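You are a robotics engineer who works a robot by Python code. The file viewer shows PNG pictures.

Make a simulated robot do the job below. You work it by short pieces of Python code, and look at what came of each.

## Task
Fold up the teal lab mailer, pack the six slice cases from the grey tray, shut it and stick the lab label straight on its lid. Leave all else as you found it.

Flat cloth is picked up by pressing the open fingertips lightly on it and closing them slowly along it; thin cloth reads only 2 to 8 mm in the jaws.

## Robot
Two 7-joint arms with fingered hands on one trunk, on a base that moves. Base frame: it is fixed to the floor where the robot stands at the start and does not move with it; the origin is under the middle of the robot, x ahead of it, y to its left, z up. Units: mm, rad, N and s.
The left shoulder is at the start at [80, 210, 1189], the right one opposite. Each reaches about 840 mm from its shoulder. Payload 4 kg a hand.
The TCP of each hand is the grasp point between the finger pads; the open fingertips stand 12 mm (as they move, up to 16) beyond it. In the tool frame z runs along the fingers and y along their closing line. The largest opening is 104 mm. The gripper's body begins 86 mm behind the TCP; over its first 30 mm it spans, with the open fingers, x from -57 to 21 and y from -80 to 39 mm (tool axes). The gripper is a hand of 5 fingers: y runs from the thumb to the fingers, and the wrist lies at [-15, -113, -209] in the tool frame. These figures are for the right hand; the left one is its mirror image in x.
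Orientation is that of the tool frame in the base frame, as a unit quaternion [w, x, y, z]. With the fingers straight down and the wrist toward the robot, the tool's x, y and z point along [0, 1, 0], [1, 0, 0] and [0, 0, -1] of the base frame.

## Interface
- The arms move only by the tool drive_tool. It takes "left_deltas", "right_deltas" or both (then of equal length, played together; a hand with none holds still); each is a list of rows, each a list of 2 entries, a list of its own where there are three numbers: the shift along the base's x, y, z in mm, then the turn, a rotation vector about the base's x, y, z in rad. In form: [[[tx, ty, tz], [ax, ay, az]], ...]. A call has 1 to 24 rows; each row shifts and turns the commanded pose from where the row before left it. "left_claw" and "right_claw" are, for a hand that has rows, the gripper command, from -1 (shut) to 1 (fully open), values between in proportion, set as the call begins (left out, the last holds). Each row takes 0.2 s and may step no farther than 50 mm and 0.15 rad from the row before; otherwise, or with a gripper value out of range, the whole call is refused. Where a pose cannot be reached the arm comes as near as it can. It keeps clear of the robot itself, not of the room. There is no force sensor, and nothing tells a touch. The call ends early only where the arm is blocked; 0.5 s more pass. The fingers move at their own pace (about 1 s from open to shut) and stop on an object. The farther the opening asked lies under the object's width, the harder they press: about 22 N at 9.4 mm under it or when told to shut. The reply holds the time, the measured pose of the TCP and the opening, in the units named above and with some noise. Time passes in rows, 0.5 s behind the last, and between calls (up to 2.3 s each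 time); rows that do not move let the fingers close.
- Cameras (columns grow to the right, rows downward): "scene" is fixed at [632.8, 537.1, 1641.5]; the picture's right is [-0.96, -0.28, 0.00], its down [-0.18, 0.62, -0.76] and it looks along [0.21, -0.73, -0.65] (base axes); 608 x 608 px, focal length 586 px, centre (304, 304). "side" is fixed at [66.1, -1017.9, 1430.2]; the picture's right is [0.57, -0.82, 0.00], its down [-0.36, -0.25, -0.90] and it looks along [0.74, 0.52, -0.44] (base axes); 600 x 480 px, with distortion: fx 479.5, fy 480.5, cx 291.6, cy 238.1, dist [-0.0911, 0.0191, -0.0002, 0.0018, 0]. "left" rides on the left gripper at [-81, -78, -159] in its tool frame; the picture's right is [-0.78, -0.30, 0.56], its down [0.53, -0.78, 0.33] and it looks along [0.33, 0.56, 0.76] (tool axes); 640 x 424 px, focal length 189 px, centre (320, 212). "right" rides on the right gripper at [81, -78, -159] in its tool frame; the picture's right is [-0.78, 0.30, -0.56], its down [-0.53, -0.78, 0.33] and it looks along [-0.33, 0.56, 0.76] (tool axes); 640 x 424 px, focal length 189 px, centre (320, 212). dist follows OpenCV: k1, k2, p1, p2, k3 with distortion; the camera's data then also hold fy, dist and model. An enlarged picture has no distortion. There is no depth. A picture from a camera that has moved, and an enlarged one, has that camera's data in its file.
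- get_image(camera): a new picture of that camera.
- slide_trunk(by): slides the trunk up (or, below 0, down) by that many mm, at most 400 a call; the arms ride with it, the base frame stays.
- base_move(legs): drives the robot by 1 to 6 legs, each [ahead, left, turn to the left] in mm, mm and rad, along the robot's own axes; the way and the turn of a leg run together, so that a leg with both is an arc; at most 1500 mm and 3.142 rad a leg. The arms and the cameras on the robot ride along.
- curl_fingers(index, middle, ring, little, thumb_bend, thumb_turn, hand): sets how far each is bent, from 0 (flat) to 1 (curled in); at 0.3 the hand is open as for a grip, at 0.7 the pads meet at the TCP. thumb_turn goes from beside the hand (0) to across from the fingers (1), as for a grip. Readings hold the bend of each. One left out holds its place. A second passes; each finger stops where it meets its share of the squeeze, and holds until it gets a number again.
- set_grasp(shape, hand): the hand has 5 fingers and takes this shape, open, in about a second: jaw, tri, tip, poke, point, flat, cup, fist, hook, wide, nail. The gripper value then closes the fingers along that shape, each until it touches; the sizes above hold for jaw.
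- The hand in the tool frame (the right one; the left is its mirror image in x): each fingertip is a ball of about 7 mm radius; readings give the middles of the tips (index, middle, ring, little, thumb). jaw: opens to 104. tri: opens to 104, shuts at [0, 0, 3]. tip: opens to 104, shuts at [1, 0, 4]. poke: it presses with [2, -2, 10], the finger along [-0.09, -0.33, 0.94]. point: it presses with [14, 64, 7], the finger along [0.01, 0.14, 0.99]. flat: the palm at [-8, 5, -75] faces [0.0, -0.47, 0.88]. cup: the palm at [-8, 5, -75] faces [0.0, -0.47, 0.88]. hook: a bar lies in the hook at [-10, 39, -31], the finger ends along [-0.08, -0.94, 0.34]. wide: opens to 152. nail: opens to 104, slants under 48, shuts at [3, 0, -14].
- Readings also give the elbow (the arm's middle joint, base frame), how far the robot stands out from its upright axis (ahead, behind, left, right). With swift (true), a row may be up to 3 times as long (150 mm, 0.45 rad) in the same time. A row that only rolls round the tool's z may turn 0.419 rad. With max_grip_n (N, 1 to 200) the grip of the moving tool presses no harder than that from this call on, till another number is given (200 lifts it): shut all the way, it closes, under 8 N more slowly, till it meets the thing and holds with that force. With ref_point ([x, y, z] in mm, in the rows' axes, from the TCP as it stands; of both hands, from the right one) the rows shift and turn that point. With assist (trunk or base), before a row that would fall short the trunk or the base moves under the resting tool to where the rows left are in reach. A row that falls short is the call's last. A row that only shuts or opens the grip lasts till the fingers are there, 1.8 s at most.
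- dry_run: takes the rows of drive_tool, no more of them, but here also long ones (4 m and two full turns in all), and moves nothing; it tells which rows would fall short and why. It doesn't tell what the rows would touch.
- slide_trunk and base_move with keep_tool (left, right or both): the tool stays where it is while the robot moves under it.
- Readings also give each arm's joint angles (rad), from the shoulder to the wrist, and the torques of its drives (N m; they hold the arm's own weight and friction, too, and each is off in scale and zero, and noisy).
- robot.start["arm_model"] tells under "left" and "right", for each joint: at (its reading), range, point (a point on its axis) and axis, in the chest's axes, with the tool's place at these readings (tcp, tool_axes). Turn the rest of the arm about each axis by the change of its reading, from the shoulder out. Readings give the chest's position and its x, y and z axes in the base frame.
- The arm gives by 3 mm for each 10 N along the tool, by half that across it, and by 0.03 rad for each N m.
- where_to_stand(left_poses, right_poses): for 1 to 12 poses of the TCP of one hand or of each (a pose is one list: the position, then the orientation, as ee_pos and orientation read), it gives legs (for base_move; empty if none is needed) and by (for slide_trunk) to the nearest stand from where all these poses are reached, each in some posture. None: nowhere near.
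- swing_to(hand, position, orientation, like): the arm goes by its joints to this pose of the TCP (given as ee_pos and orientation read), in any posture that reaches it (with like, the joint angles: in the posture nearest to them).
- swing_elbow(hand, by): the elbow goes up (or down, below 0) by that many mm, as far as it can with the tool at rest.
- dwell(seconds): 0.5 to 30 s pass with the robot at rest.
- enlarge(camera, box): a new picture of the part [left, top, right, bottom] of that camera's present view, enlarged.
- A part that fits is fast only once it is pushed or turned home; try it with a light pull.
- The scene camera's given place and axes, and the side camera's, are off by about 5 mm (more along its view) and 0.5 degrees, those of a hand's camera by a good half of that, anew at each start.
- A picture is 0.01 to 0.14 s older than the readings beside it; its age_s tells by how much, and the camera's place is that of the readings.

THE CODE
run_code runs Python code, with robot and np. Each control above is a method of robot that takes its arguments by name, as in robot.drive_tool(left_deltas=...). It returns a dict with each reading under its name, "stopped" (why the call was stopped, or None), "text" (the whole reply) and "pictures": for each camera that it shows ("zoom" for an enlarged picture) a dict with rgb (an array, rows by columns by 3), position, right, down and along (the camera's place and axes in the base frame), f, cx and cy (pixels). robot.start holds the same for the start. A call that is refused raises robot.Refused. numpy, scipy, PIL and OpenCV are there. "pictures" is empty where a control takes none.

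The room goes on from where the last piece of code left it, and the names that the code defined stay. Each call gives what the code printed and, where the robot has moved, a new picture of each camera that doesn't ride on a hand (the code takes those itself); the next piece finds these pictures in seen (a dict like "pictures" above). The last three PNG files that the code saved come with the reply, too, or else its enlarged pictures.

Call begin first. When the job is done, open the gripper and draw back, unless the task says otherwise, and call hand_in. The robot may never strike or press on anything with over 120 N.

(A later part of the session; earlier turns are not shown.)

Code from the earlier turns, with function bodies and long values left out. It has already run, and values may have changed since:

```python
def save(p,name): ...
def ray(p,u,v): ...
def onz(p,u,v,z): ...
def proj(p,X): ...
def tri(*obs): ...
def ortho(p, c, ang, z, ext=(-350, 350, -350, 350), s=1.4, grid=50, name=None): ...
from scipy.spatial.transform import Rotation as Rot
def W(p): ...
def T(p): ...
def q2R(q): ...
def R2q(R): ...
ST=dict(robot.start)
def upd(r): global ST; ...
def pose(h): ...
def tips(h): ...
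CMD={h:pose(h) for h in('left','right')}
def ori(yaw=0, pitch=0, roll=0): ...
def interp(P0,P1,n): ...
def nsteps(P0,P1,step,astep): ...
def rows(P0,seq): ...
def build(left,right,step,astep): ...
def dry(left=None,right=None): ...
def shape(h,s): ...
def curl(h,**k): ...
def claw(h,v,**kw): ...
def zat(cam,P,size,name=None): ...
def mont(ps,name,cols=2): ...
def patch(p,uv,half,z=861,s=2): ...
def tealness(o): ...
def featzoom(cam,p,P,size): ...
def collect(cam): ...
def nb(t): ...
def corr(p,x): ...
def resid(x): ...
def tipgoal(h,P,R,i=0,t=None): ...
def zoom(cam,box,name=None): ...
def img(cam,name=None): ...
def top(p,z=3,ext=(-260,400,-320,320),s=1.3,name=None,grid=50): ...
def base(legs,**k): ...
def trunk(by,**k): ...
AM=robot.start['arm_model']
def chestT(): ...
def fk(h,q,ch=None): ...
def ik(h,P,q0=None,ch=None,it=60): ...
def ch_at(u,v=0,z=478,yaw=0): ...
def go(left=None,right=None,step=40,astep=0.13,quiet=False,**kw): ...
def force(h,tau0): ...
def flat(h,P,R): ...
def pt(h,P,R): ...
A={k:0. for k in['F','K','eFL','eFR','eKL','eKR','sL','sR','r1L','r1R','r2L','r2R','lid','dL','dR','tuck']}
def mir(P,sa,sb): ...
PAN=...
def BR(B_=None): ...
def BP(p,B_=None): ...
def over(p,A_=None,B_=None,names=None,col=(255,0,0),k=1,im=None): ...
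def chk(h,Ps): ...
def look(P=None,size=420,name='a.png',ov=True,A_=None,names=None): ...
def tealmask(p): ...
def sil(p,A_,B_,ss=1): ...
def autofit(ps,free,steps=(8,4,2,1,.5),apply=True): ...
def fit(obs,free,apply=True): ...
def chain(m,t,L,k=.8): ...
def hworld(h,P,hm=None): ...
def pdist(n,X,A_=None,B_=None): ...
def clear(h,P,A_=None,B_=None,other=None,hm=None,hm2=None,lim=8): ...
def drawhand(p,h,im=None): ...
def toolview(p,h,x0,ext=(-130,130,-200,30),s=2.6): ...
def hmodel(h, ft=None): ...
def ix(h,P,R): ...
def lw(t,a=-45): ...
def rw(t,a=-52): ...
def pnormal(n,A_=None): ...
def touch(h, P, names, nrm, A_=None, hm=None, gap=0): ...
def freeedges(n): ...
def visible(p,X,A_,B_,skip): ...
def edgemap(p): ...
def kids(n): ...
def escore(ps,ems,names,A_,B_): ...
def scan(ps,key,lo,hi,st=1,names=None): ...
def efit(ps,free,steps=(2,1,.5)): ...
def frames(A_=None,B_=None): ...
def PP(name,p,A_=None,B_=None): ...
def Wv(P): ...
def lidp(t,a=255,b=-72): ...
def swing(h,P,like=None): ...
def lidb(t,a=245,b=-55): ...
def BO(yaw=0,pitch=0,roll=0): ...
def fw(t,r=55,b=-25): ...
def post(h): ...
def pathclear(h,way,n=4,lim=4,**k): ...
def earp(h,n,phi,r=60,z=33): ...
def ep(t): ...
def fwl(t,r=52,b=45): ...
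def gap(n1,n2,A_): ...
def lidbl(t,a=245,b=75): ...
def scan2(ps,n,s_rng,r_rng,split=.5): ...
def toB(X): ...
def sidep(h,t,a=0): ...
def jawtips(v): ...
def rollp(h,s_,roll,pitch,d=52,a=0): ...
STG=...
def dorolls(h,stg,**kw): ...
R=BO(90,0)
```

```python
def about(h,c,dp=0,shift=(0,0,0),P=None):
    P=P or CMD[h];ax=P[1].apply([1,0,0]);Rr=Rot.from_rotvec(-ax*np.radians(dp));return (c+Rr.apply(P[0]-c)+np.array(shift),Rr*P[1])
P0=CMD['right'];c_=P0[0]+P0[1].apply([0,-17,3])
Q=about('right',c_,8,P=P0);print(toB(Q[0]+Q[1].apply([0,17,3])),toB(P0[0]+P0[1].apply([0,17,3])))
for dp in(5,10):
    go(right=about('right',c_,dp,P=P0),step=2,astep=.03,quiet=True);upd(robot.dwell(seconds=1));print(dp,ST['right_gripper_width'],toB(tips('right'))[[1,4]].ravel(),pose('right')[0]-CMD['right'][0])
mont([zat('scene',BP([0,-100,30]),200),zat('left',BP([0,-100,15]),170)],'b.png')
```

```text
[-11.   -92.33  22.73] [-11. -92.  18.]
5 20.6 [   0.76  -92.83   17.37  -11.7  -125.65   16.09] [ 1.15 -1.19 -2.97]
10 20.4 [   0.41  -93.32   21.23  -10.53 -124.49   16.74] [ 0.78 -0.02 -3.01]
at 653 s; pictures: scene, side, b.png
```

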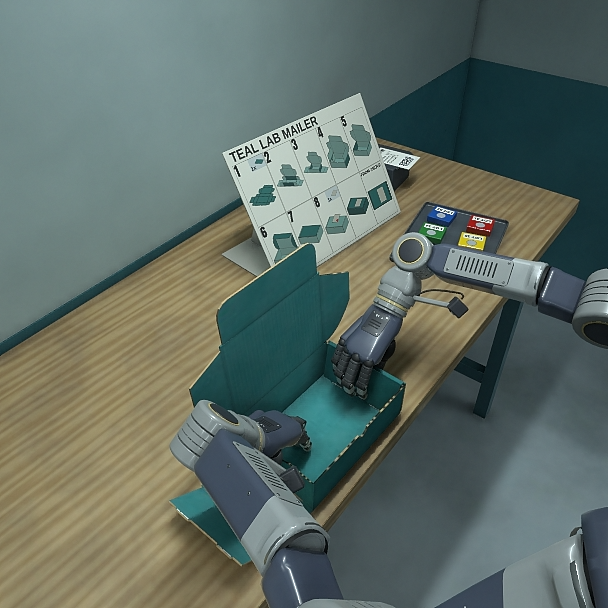

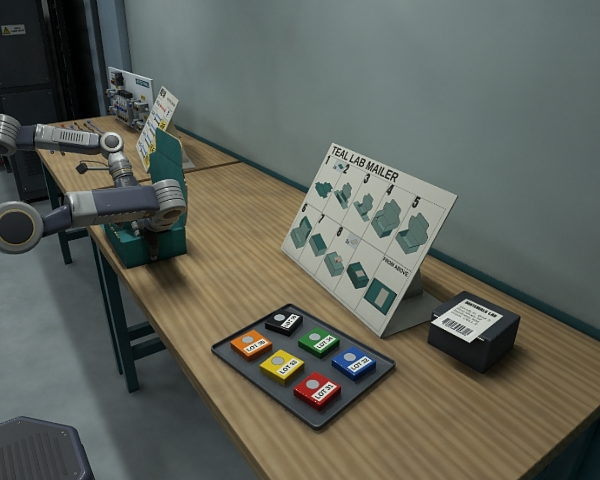

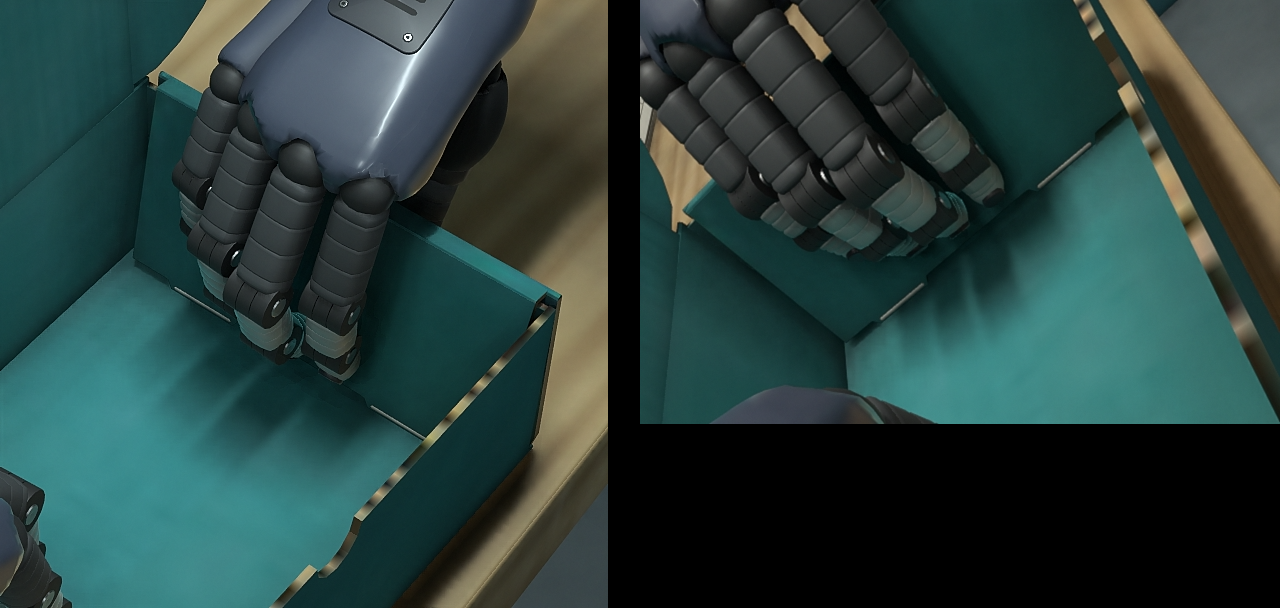

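```python
go(right=(BP([-11,-107,20]),BO(90,0)),right_claw=-0.1,step=3);upd(robot.dwell(seconds=.5))
go(right=(BP([-11,-112,45]),BO(90,0)),right_claw=0.3,step=6)
go(right=[(BP([-11,-115,110]),BO(90,0)),(BP([-30,-260,130]),BO(80,10))],step=20);shape('right','flat')
ps=look(BP([0,-80,40]),size=280,ov=False);scan2(ps,'R',range(74,92,2),range(130,181,3));efit(ps,['u','v','yaw','sR','r1R','r2R','K','F']);mont([over(ps[0]),over(ps[1]),over(zat('left',BP([0,-90,40]),200)),over(zat('right',BP([0,-90,40]),200))],'a.png')
```

```text
right at [-129.22 -105.71   19.9 ] err [ 0.91  1.36 -0.1 ] aerr [ 0.  -0.   0.1] w 37.5
right at [-128.78 -109.93   45.7 ] err [1.53 2.13 0.7 ] aerr [ 0.  -0.   0.1] w 66.3
right at [-152.88 -258.42  129.7 ] err [ 1.44  0.91 -0.3 ] aerr [ 0.1  0.2 -0.1] w 66.3
(np.float32(41.742603), {'sR': 88, 'r1R': 84.5, 'r2R': 84.5})
{'u': -115.5, 'v': -1.0, 'yaw': -2.1, 'sR': 89.0, 'r1R': 84.5, 'r2R': 84.5, 'K': 85.0, 'F': 89.0} 266
at 665 s; pictures: scene, side, a.png
```

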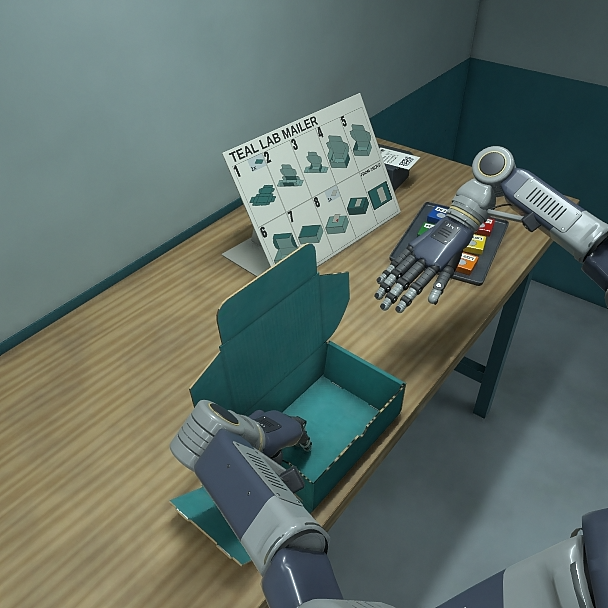

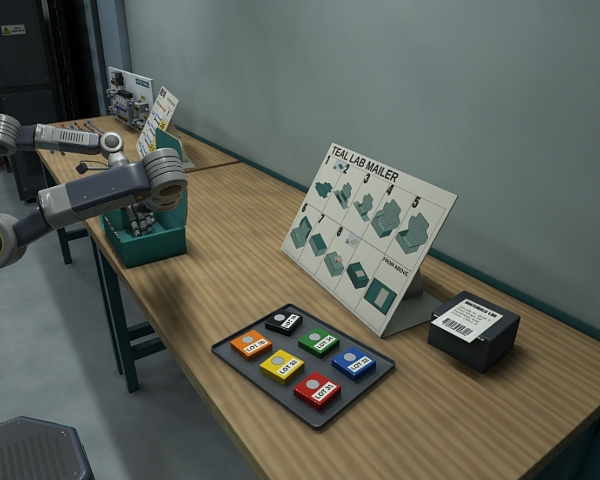

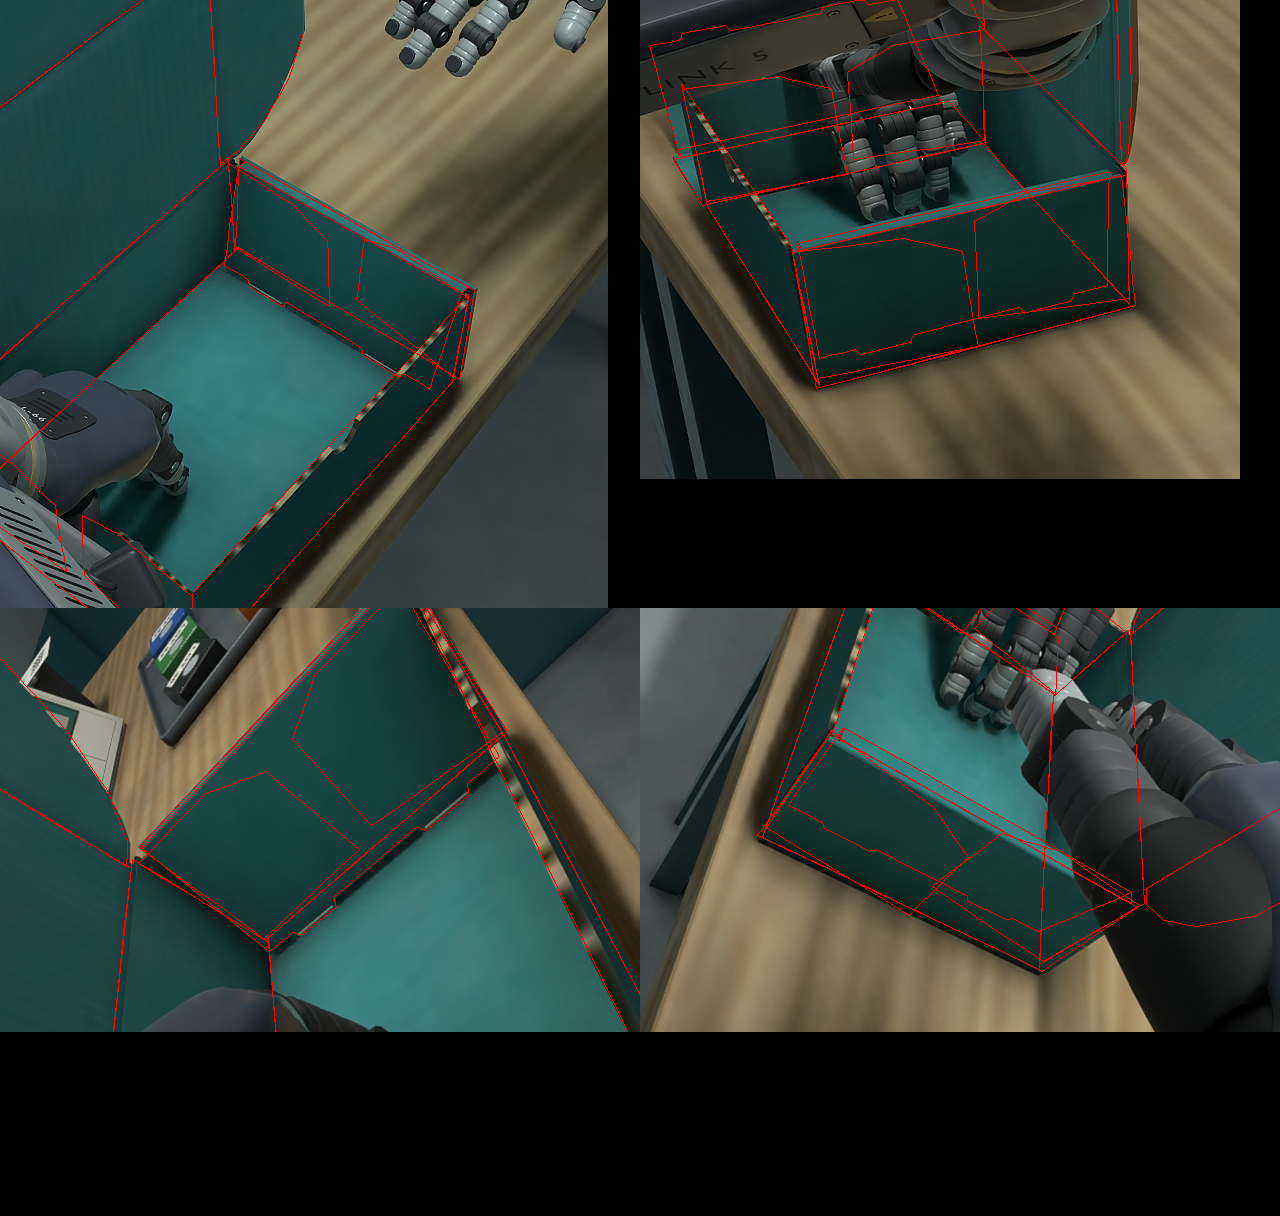

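```python
print(PAN)
for h in CMD: post(h);print(toB(pose(h)[0]))
ps=look(ov=False)
```

```text
{'base': (None, None, None, [(-76, -118), (76, -118), (76, 118), (-76, 118)]), 'F': ('base', (-76, 0), (-1, 0), [(-76, -114.5), (-148, -114.5), (-148, 114.5), (-76, 114.5)]), 'K': ('base', (76, 0), (1, 0), [(76, -114.5), (148, -114.5), (148, 114.5), (76, 114.5)]), 'lid': ('K', (148, 0), (1, 0), [(148, -107), (296, -107), (296, 107), (148, 107)]), 'tuck': ('lid', (296, 0), (1, 0), [(296, -102.5), (342, -102.5), (355, -96), (361, -83), (361, 83), (355, 96), (342, 102.5), (296, 102.5)]), 'eFL': ('F', (0, 114.5), (0, 1), [(-79, 114.5), (-79, 188), (-130, 188), (-142, 163), (-145, 114.5)]), 'eKL': ('K', (0, 114.5), (0, 1), [(79, 114.5), (79, 188), (130, 188), (142, 163), (145, 114.5)]), 'sL': ('base', (0, 118), (0, 1), [(-78, 118), (78, 118), (78, 189.5), (-78, 189.5)]), 'r1L': ('sL', (0, 189.5), (0, 1), [(-74, 189.5), (74, 189.5), (74, 196), (-74, 196)]), 'r2L': ('r1L', (0, 196), (0, 1), [(-74, 196), (74, 196), (71, 265), (54, 265), (52, 269), (28, 269), (26, 265), (-26, 265), (-28, 269), (-52, 269), (-54, 265), (-71, 265)]), 'dL': ('lid', (0, 107), (0, 1), [(150, 107), (152, 120), (165, 140), (185, 157), (212, 169), (268, 169), (289, 107)]), 'eFR': ('F', (0, -114.5), (0, -1), [(-79, -114.5), (-79, -188), (-130, -188), (-142, -163), (-145, -114.5)]), 'eKR': ('K', (0, -114.5), (0, -1), [(79, -114.5), (79, -188), (130, -188), (142, -163), (145, -114.5)]), 'sR': ('base', (0, -118), (0, -1), [(-78, -118), (78, -118), (78, -189.5), (-78, -189.5)]), 'r1R': ('sR', (0, -189.5), (0, -1), [(-74, -189.5), (74, -189.5), (74, -196), (-74, -196)]), 'r2R': ('r1R', (0, -196), (0, -1), [(-74, -196), (74, -196), (71, -265), (54, -265), (52, -269), (28, -269), (26, -265), (-26, -265), (-28, -269),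 (-52, -269), (-54, -265), (-71, -265)]), 'dR': ('lid', (0, -107), (0, -1), [(150, -107), (152, -120), (165, -140), (185, -157), (212, -169), (268, -169), (289, -107)])}
left [0.468, 0.841, -1.189, 0.857, 1.473, -1.141, -1.412] elbow [-385.64  329.2   271.7 ] chest [-650.92    3.66  479.5 ]
[-3.86 99.52 11.6 ]
right [0.792, 0.698, -0.583, 1.175, 1.204, -1.737, -1.447] elbow [-452.21 -341.99  239.4 ] chest [-650.92    3.66  479.5 ]
[ -27.95 -258.3   129.8 ]
at 667 s; pictures: a.png
```

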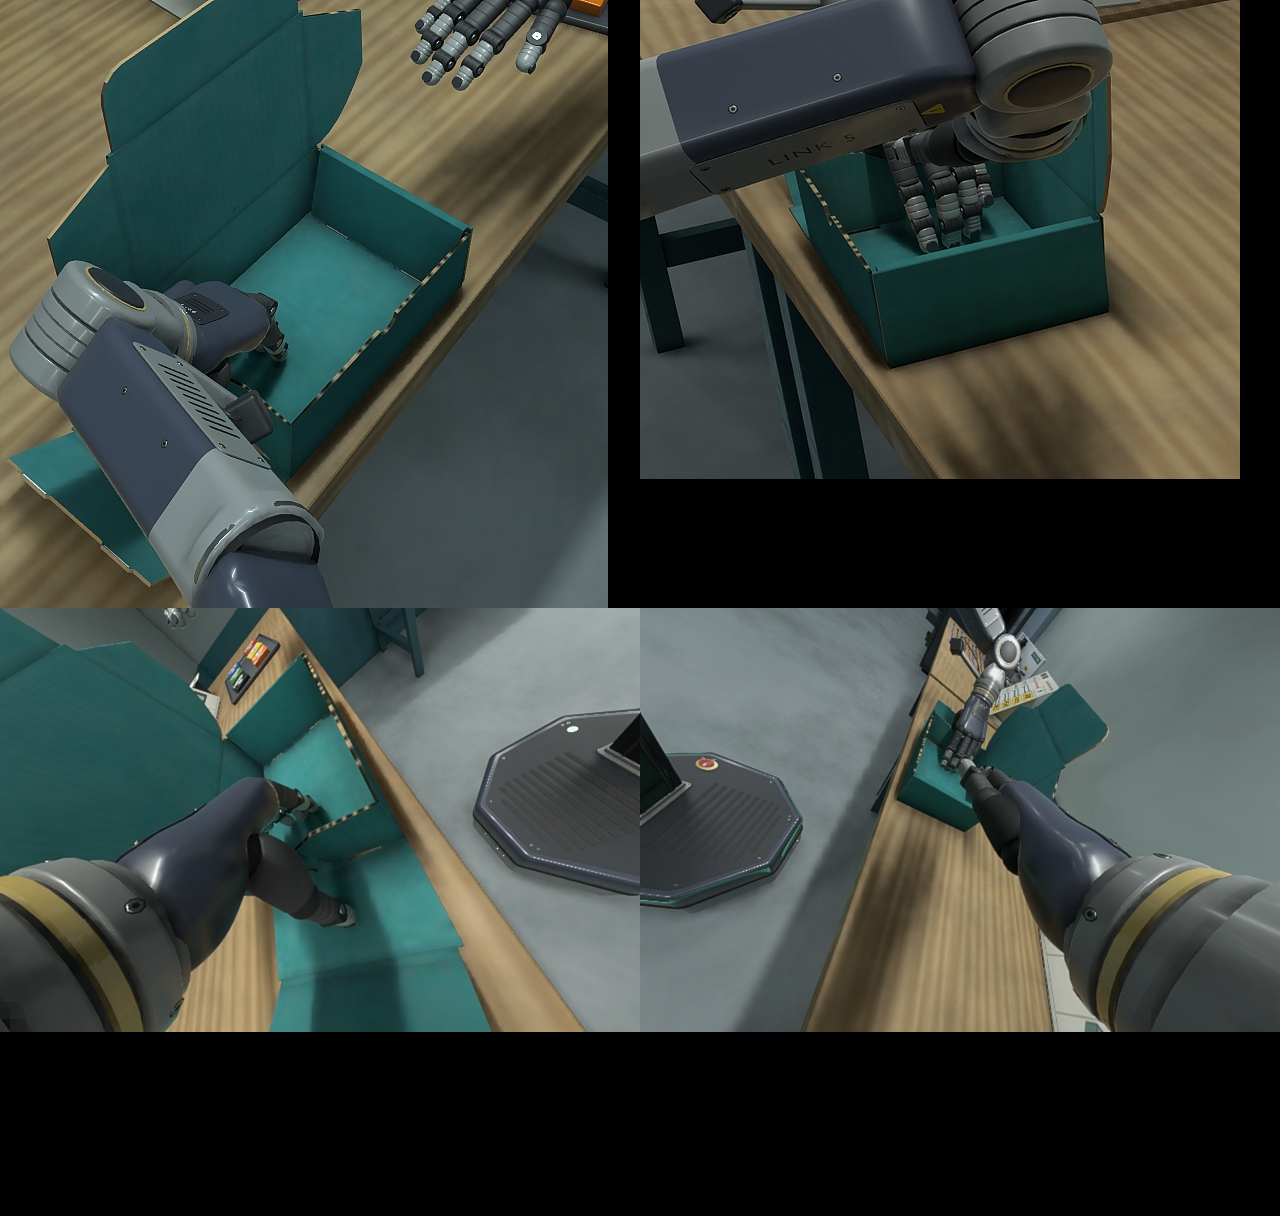

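```python
print(ST['right_fingertips'])
ftflat=np.array(ST['right_fingertips'])
for pit in (20,25,30):
  for yaw in (80,90):
    P=flat('right',BP([0,-127,38]),BO(yaw,pit));q,e,a=ik('right',P);print(pit,yaw,round(e,1),round(a,1),q.round(2),clear('right',P,lim=12))
hmL=hmodel('left',ftflat)
for pit in (3,6,10):
  for b in (-80,-103):
    P=flat('left',BP([0,b,11]),BO(-90,pit));q,e,a=ik('left',P);print(pit,b,round(e,1),round(a,1),q.round(2),clear('left',P,hm=hmL,lim=12))
print(AM['right']['range'])
p0=zat('scene',BP([0,-110,10]),200,'z.png')
```

```text
[[10.7, 92.7, -19.4], [-10.9, 103.2, -15.1], [-31.6, 91.3, -17.7], [-53.1, 69.9, -29.8], [47.2, 53.1, -45.2]]
20 80 0.2 0.0 [ 0.65  0.64 -0.56  0.63  1.34 -1.46 -1.92] eFR:miT -3, sR:miT 2
20 90 0.1 0.0 [ 0.46  0.89 -0.54  0.18  1.4  -1.52 -2.18] eFR:miT -3, sR:miT 1
25 80 0.1 0.0 [ 0.61  0.68 -0.52  0.47  1.43 -1.47 -2.04] eFR:miT -4, sR:miT 1
25 90 5.0 1.7 [ 0.44  0.91 -0.51  0.05  1.46 -1.53 -2.28] eFR:miT -3, sR:miT 1
30 80 0.1 0.0 [ 0.54  0.75 -0.47  0.24  1.52 -1.5  -2.2 ] eFR:miT -4, eKR:miT 12, sR:miT 1
30 90 11.9 4.1 [ 0.45  0.88 -0.49  0.05  1.49 -1.54 -2.31] eFR:miT -4, eKR:miT 12, sR:miT 1
3 -80 0.0 0.0 [ 0.21  0.85 -1.14  0.65  1.56 -1.07 -1.51] base:miT -3, F:thT 10, TABLE:miT 0
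3 -103 0.0 0.0 [ 0.15  0.86 -1.13  0.63  1.56 -1.04 -1.48] base:miT -3, F:thT 10, eKR:miT 0, sR:miT 9, r2R:miT -7, TABLE:miT 0
6 -80 0.0 0.0 [ 0.2   0.84 -1.1   0.6   1.61 -1.08 -1.59] base:miT -3, F:thT 10, TABLE:miT 0
6 -103 0.0 0.0 [ 0.14  0.84 -1.1   0.58  1.62 -1.05 -1.57] base:miT -3, F:thT 10, eKR:miT 0, sR:miT 9, r2R:miT -7, TABLE:miT 0
10 -80 0.0 0.0 [ 0.17  0.83 -1.05  0.52  1.69 -1.09 -1.71] base:miT -3, F:thT 10, eFL:palm 6, eKL:wrist 3, TABLE:miT -0
10 -103 0.1 0.0 [ 0.12  0.83 -1.04  0.5   1.7  -1.06 -1.69] base:miT -3, F:thT 10, eKR:miT 0, sR:miT 9, r2R:miT -6, TABLE:miT -0
[[-1.8675, 1.8675], [-1.15192, 2.16421], [-2.56563, 2.56563], [0.03491, 2.56563], [-2.86234, 2.86234], [-2.00713, 2.00713], [-3.00197, 3.00197]]
at 669 s; pictures: z.png
```

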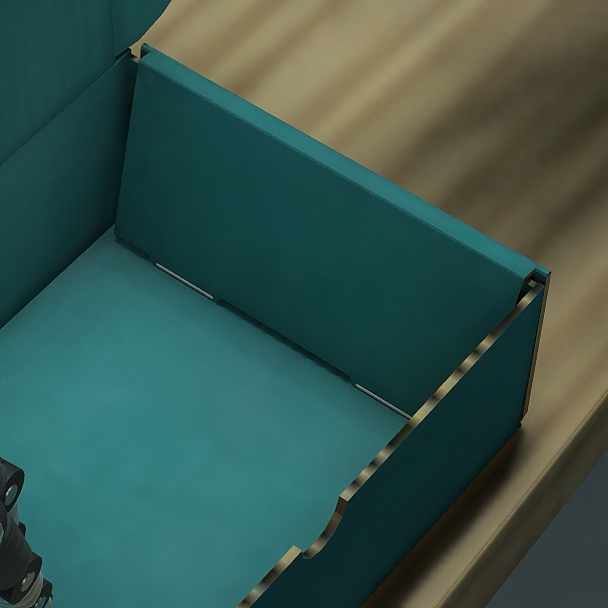

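```python
A['eFR']=90;A['eKR']=91
tR=np.array(ST['right_fingertips'][1])
R=BO(84,22)
way=[tipgoal('right',BP([-4,-175,70]),R,t=tR),tipgoal('right',BP([-2,-145,36]),R,t=tR),tipgoal('right',BP([0,-128,36]),R,t=tR)]
pathclear('right',way);dry(right=way)
go(right=way,step=20)
print(toB(tips('right')));tauR=np.array(ST['right_joint torques'])
ps=look(ov=False)
```

```text
path: ['[2] sR:miT 1']
every row is in reach
right fingertips at the last pose, as now bent (base frame): [[698.0, -144.0, 901.0], [722.0, -145.0, 901.0], [737.0, -164.0, 901.0], [743.0, -197.0, 901.0], [650.0, -168.0, 908.0]]
right at [-144.79 -216.43  -17.7 ] err [-1.12  0.08 -1.04] aerr [ 0.5 -0.  -0.3] w 96.1
[[ -24.18 -136.61   41.23]
 [  -1.42 -127.35   39.35]
 [  19.66 -139.64   41.28]
 [  38.86 -167.07   40.57]
 [ -58.71 -177.91   47.58]]
at 674 s; pictures: scene, side, a.png
```

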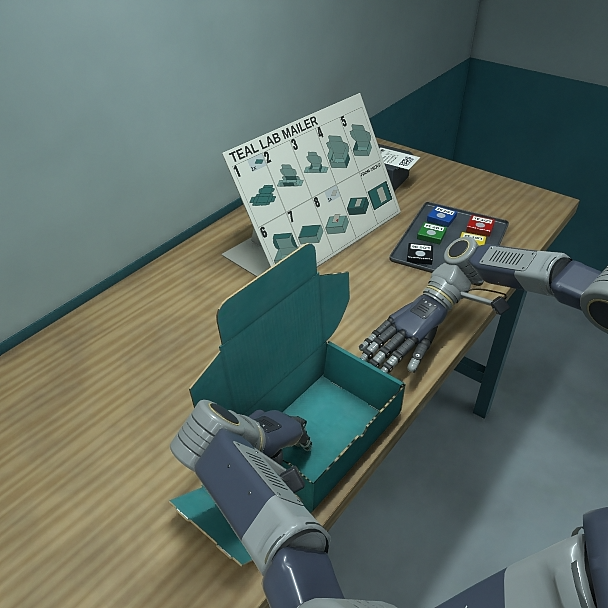

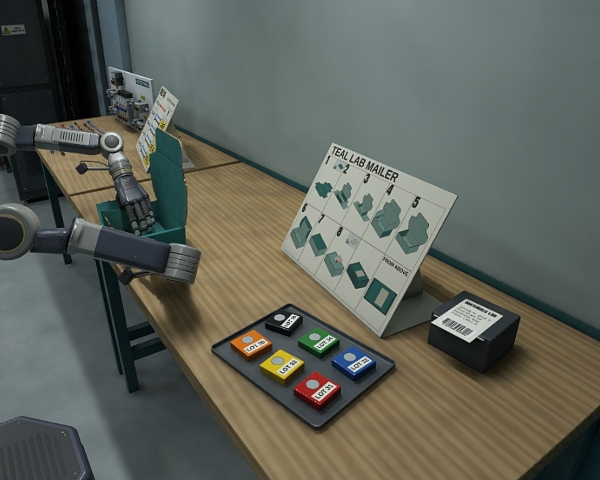

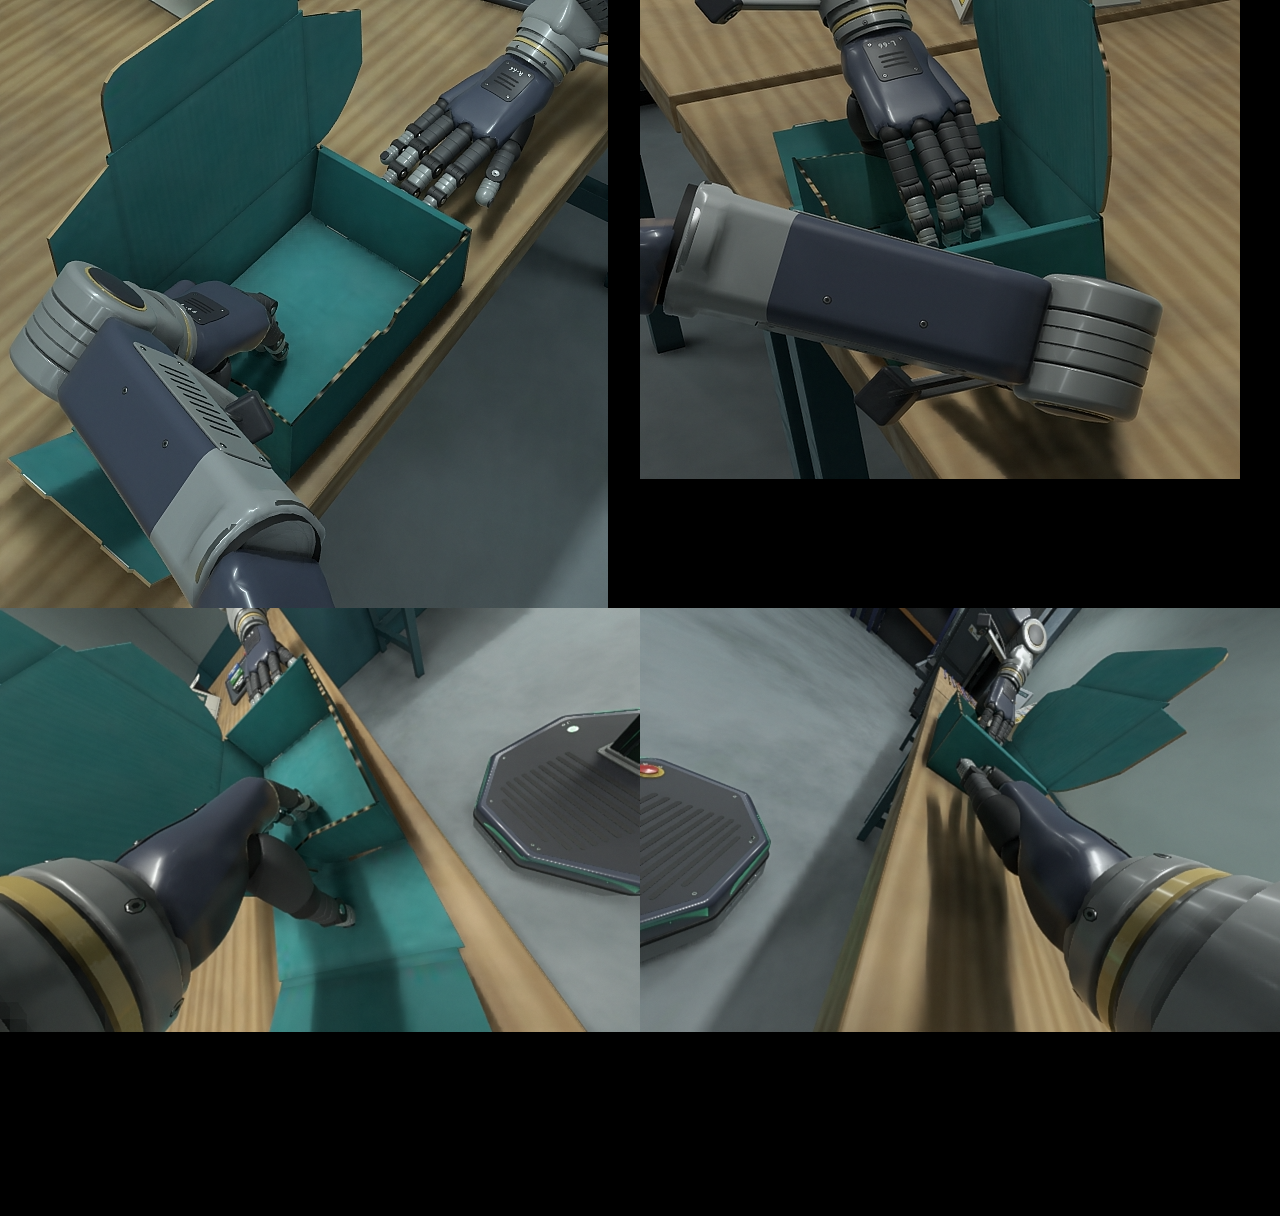

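```python
go(left=(BP([-8,99,115]),None),step=20)
shape('left','flat');upd(robot.dwell(seconds=1))
tL=np.array(ST['left_fingertips'][1]);print(ST['left_fingertips'])
R=BO(-90,6)
way=[tipgoal('left',BP([0,-45,110]),R,t=tL),tipgoal('left',BP([0,-72,40]),R,t=tL),tipgoal('left',BP([0,-80,13]),R,t=tL)]
pathclear('left',way)
go(left=way,step=20)
print(toB(tips('left')));tauL=np.array(ST['left_joint torques'])
ps=look(ov=True)
```

```text
left at [-118.5    98.06  113.3 ] err [ 1.36 -0.17 -1.7 ] aerr [ 0.1  0.  -0. ] w 104.0
[[-11.3, 97.1, -25.6], [11.7, 106.0, -19.9], [31.5, 97.8, -24.1], [55.4, 75.9, -37.0], [-39.6, 57.2, -46.9]]
path: ['[2] base:miT 3']
left at [-125.19   21.69  -19.9 ] err [ 1.14 -1.06 -2.03] aerr [0.1 0.1 0.1] w 0.2
[[-21.58 -71.67  15.51]
 [  1.43 -81.07  10.71]
 [ 21.22 -72.44  14.02]
 [ 45.09 -49.29  24.57]
 [-50.34 -28.42  33.02]]
at 684 s; pictures: scene, side, a.png
```

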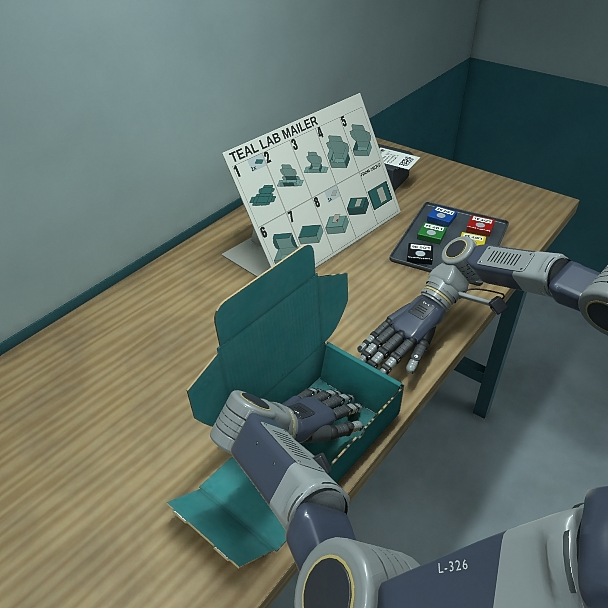

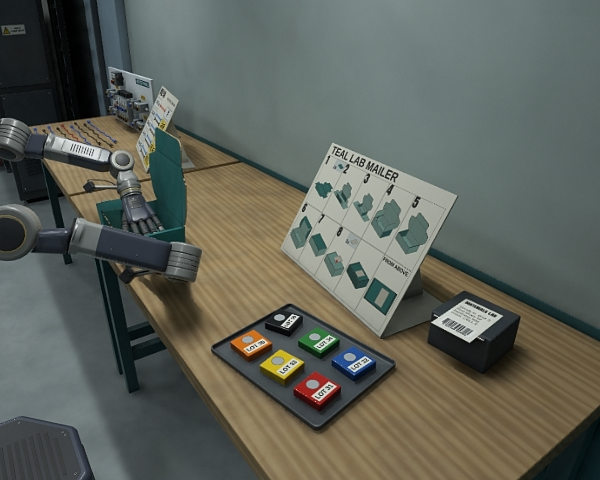

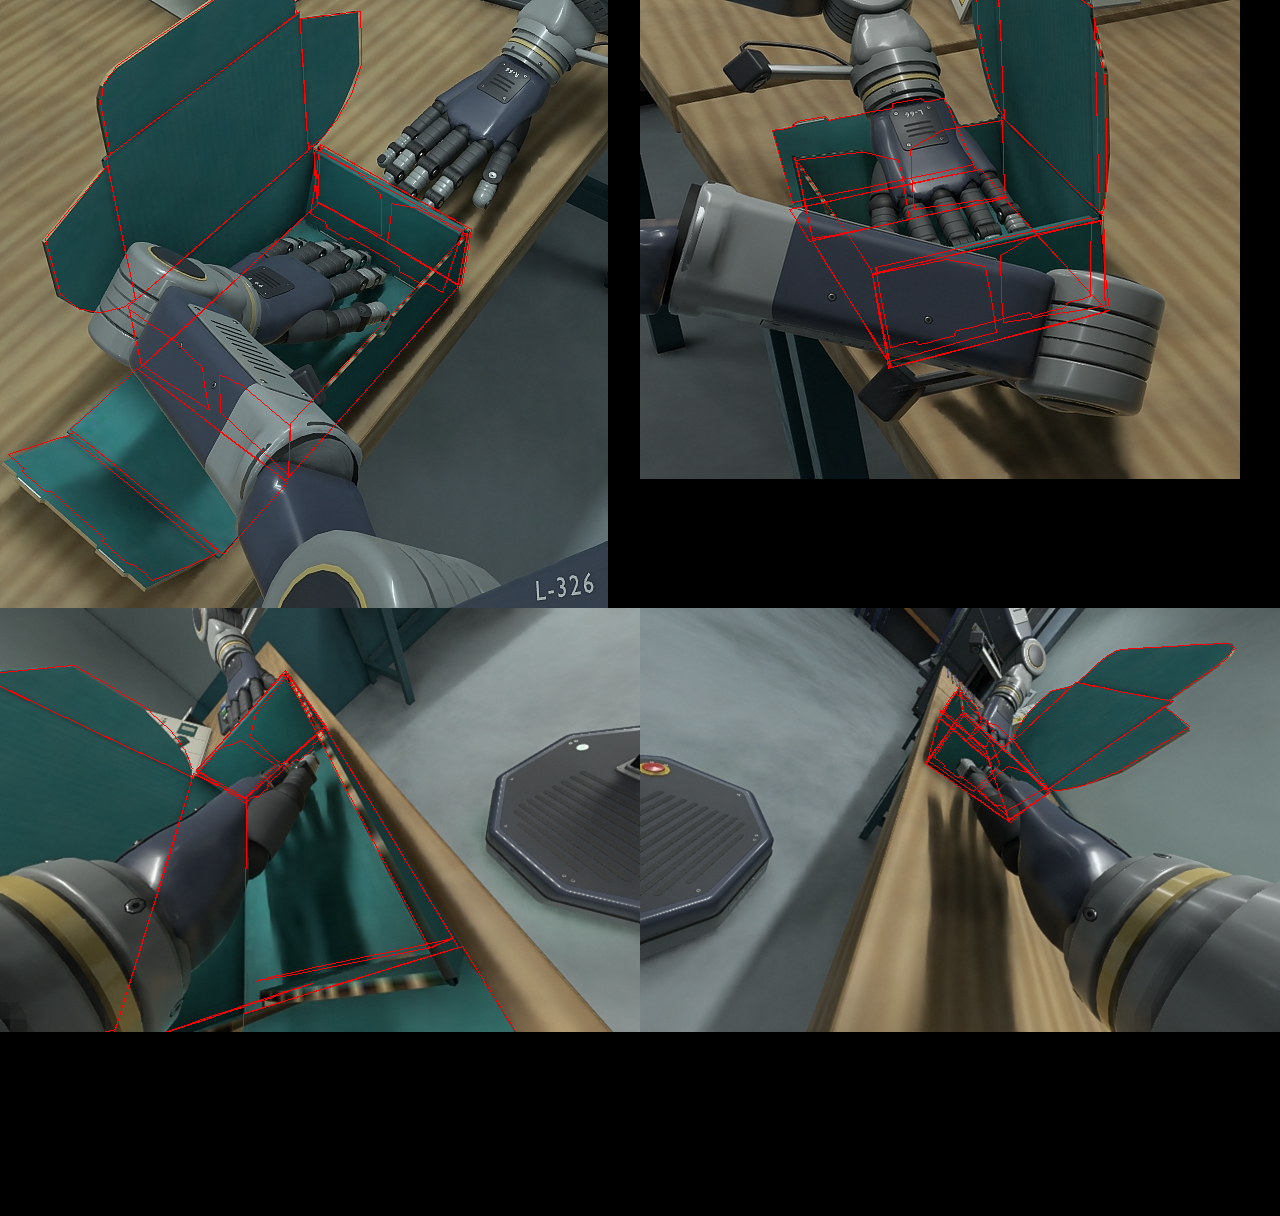

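```python
def rep():
    print('L',toB(tips('left')[1]),'ft',ST['left_fingertips'][1],'F',force('left',tauL).round(0),'| R',toB(tips('right')[1]),ST['right_fingertips'][1],'F',force('right',tauR).round(0))
R=BO(-90,6)
for b in (-86,-90,-93,-96,-99,-102):
    go(left=tipgoal('left',BP([0,b,13]),R,t=tL),step=3,quiet=True);print(b,end=' ');rep()
p1=zat('scene',BP([0,-110,10]),200,'z.png')
```

```text
-86 L [  1.44 -84.5   10.2 ] ft [9.8, 104.5, -16.8] F [-1.  2.  4.] | R [   1.06 -126.9    40.88] [-11.1, 105.4, -19.1] F [ 0.  2. -0.]
-90 L [  0.85 -87.85  13.14] ft [10.9, 106.1, -20.8] F [ 1.  5. -1.] | R [   1.92 -127.72   38.61] [-10.6, 105.7, -17.2] F [ 0.  1. -1.]
-93 L [  1.55 -89.22  11.56] ft [10.7, 105.2, -18.8] F [1. 7. 0.] | R [   2.8  -130.17   37.66] [-11.5, 103.7, -16.9] F [ 0. -1. -1.]
-96 L [ -0.01 -91.44  11.89] ft [9.9, 103.5, -17.8] F [2. 8. 2.] | R [   3.54 -132.22   41.07] [-11.6, 104.6, -21.5] F [ 1. -3. -3.]
-99 L [  1.38 -93.42  11.97] ft [10.8, 105.1, -17.4] F [ 1. 10.  3.] | R [   2.73 -130.86   40.67] [-11.1, 105.8, -19.5] F [ 0. -5. -3.]
-102 L [  2.85 -98.49  11.79] ft [11.4, 106.2, -18.3] F [ 3.  9. -2.] | R [   2.8  -129.46   40.39] [-11.1, 105.2, -18.3] F [ 0. -5. -1.]
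at 689 s; pictures: scene, side, z.png
```

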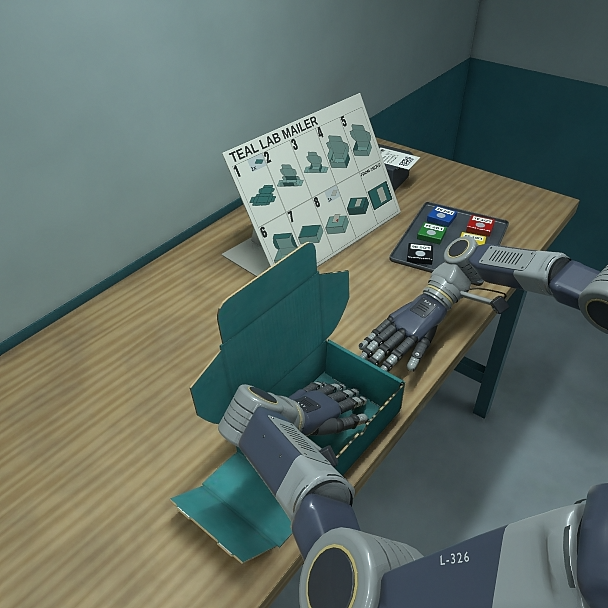

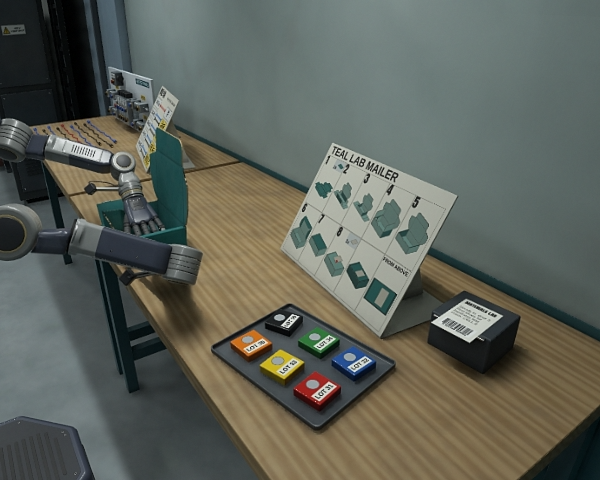

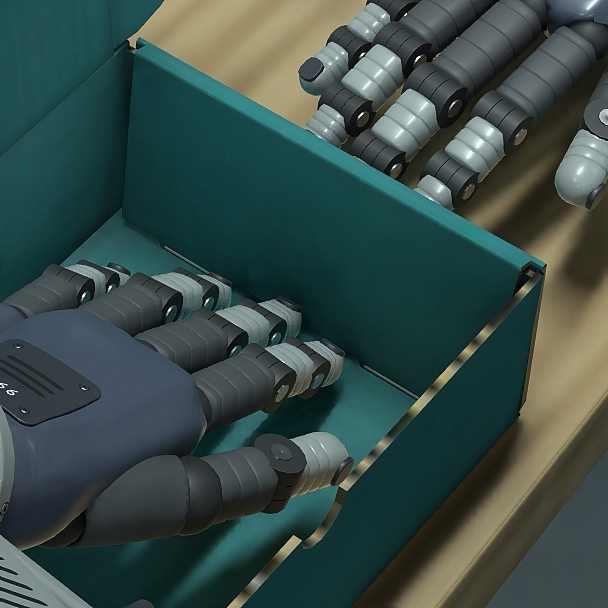

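```python
for b in (-105,-108,-111,-114):
    go(left=tipgoal('left',BP([0,b,13]),R,t=tL),step=3,quiet=True);print(b,end=' ');rep()
    print('   tcp sep', (toB(pose('left')[0]+pose('left')[1].apply(tL))-toB(pose('right')[0]+pose('right')[1].apply([-11,105.5,-19])))[1])
p2=zat('scene',BP([0,-110,10]),200,'z.png')
```

```text
-105 L [   3.58 -100.38   11.71] ft [11.4, 106.2, -18.3] F [ 2. 10.  1.] | R [   2.79 -130.09   39.66] [-11.8, 105.5, -18.8] F [ 1. -6. -2.]
   tcp sep 30.081839043899024
-108 L [   1.16 -105.98   18.72] ft [10.0, 108.5, -26.0] F [ 2.  8. -1.] | R [   1.25 -129.56   42.14] [-9.3, 106.6, -19.8] F [ 0. -4. -0.]
   tcp sep 26.272223660722716
-111 L [   2.75 -106.2    14.59] ft [11.2, 107.1, -20.5] F [ 3. 10.  0.] | R [   1.33 -129.33   44.71] [-10.9, 106.3, -23.9] F [ 1. -5. -2.]
   tcp sep 23.013084718179925
-114 L [   1.41 -107.04   10.71] ft [9.2, 103.6, -16.5] F [ 3. 11.  1.] | R [   2.3  -131.37   40.43] [-10.1, 104.8, -19.0] F [ 0. -7. -2.]
   tcp sep 21.844838362606055
at 692 s; pictures: scene, side, z.png
```

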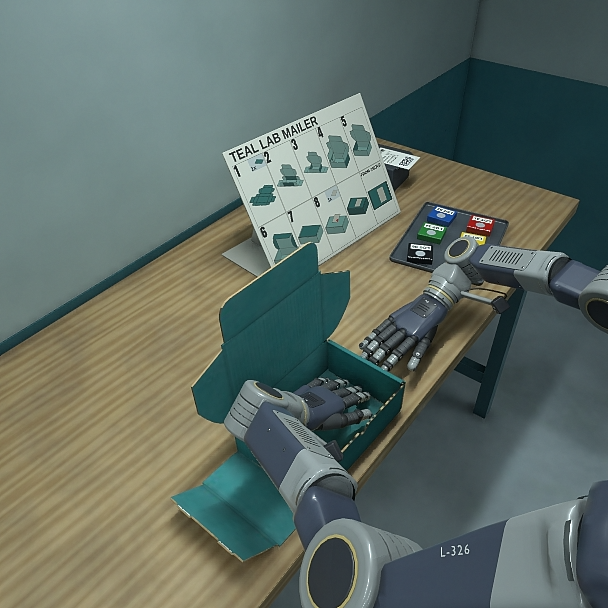

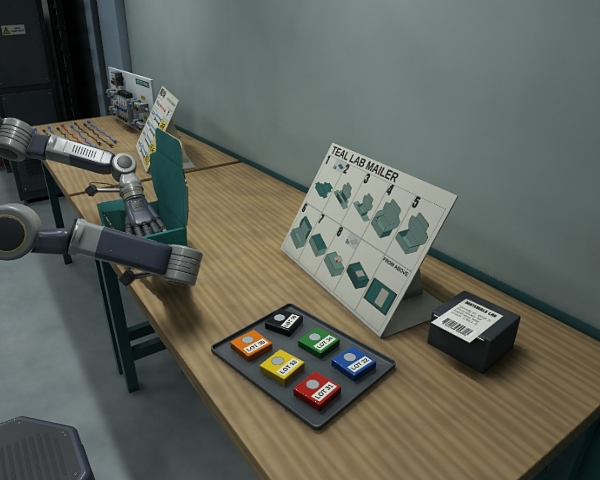

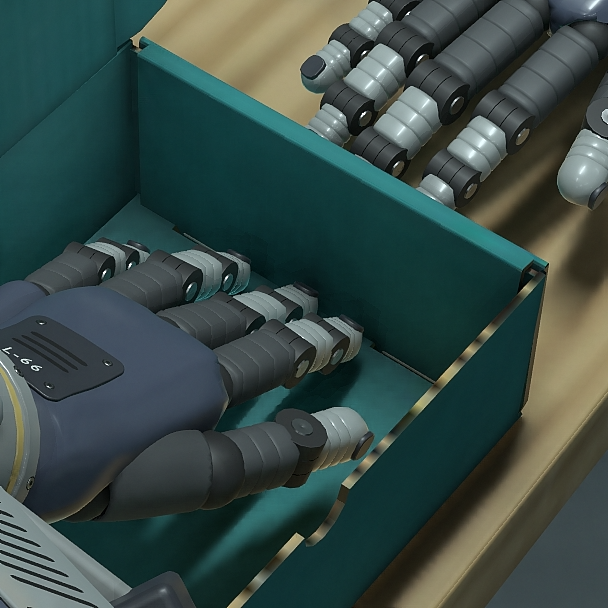

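```python
go(left=tipgoal('left',BP([0,-117,13]),R,t=tL),step=3,quiet=True);rep()
upd(robot.dwell(seconds=2));rep()
go(left=[tipgoal('left',BP([0,-100,14]),R,t=tL),tipgoal('left',BP([0,-60,40]),R,t=tL)],step=8)
upd(robot.dwell(seconds=1))
p3=zat('scene',BP([0,-110,10]),200);p4=zat('scene',BP([0,-112,3]),110)
mont([p0,p3,p4,img('left')],'z.png')
```

```text
L [   2.97 -107.49   11.24] ft [10.1, 102.9, -16.9] F [ 4. 14. -1.] | R [   1.34 -133.31   38.78] [-10.1, 103.5, -17.3] F [ 0. -9. -2.]
L [   1.71 -110.15   14.37] ft [9.3, 105.8, -19.9] F [ 3. 14. -1.] | R [   2.82 -135.75   45.13] [-10.0, 103.7, -22.0] F [  0. -10.  -1.]
left at [-123.86   45.02    7.4 ] err [ 1.74  2.28 -1.73] aerr [-0.1  0.  -0. ] w 96.1
at 698 s; pictures: scene, side, z.png
```

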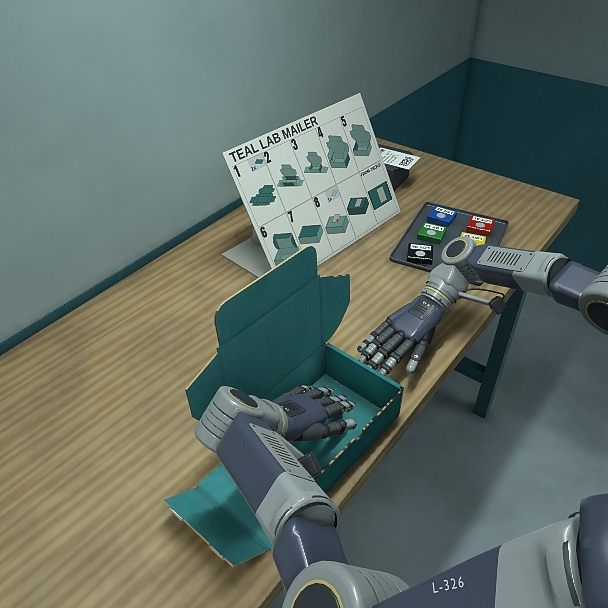

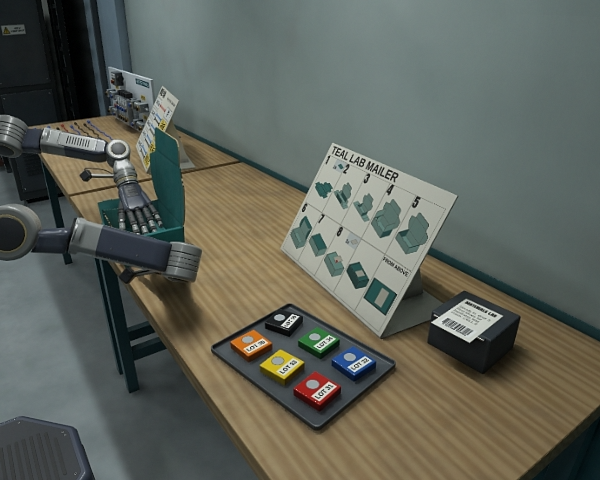

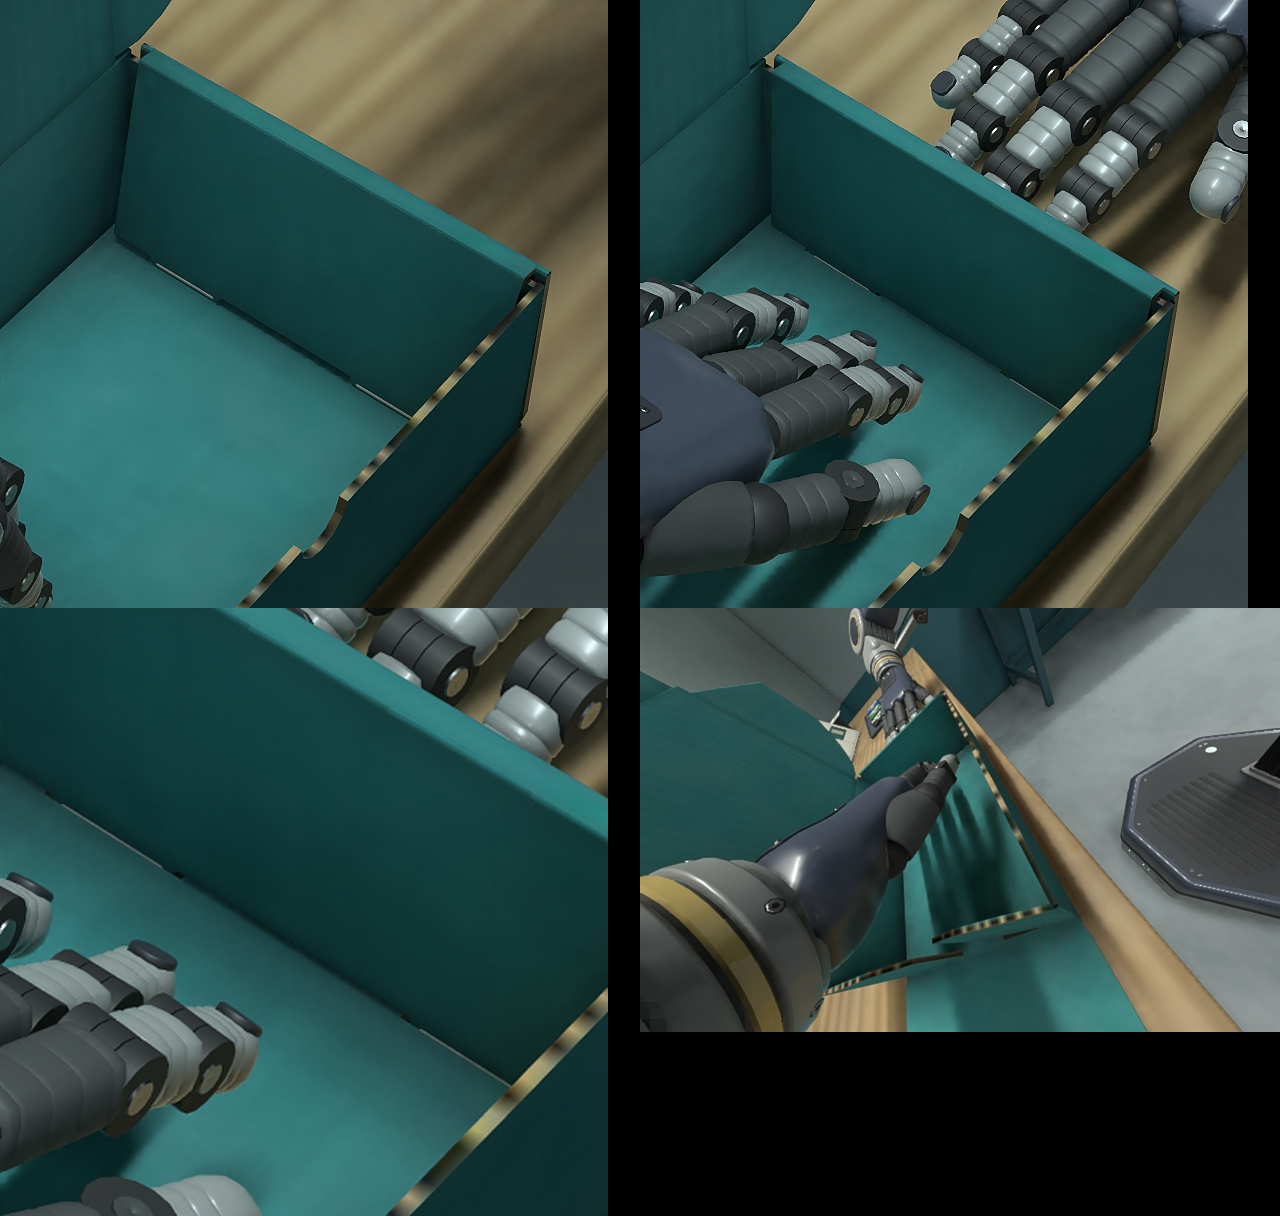

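```python
A.update(sR=90,r1R=90,r2R=90)
go(left=[tipgoal('left',BP([0,-62,110]),R,t=tL),tipgoal('left',BP([-20,60,170]),BO(-85,0),t=tL),(BP([-30,330,170]),BO(-80,0))],
   right=[(CMD['right'][0]+[0,-25,10],None),(BP([-30,-260,130]),BO(80,10))],step=30)
ps=look(ov=False)
efit(ps,['u','v','yaw']);efit(ps,['u','v','yaw','F','K','lid','dL','dR','tuck','eFL','eKL','r1L','r2L','sL','sR'])
scan(ps,'eKL',50,110);scan(ps,'eFL',50,120)
mont([over(p) for p in ps],'a.png')
```

```text
left at [-132.29  327.44  168.3 ] err [ 1.09 -2.44 -1.7 ] aerr [ 0.  0. -0.] w 96.1
right at [-154.28 -257.56  129.3 ] err [ 0.72  2.16 -0.7 ] aerr [ 0.3  0.1 -0.2] w 96.1
{'u': -114.0, 'v': 6.0, 'yaw': -3.6} 356
{'u': -114.0, 'v': 4.5, 'yaw': -3.6, 'F': 89.0, 'K': 85.0, 'lid': 2.5, 'dL': 1.0, 'dR': 12.0, 'tuck': -0.5, 'eFL': 95.0, 'eKL': 89.5, 'r1L': 25.0, 'r2L': 13.0, 'sL': 0.0, 'sR': 90.0} 396
eKL 89.0 score 28.5 (median 13.7)
eFL 95.0 score 30.2 (median 11.7)
at 702 s; pictures: scene, side, a.png
```

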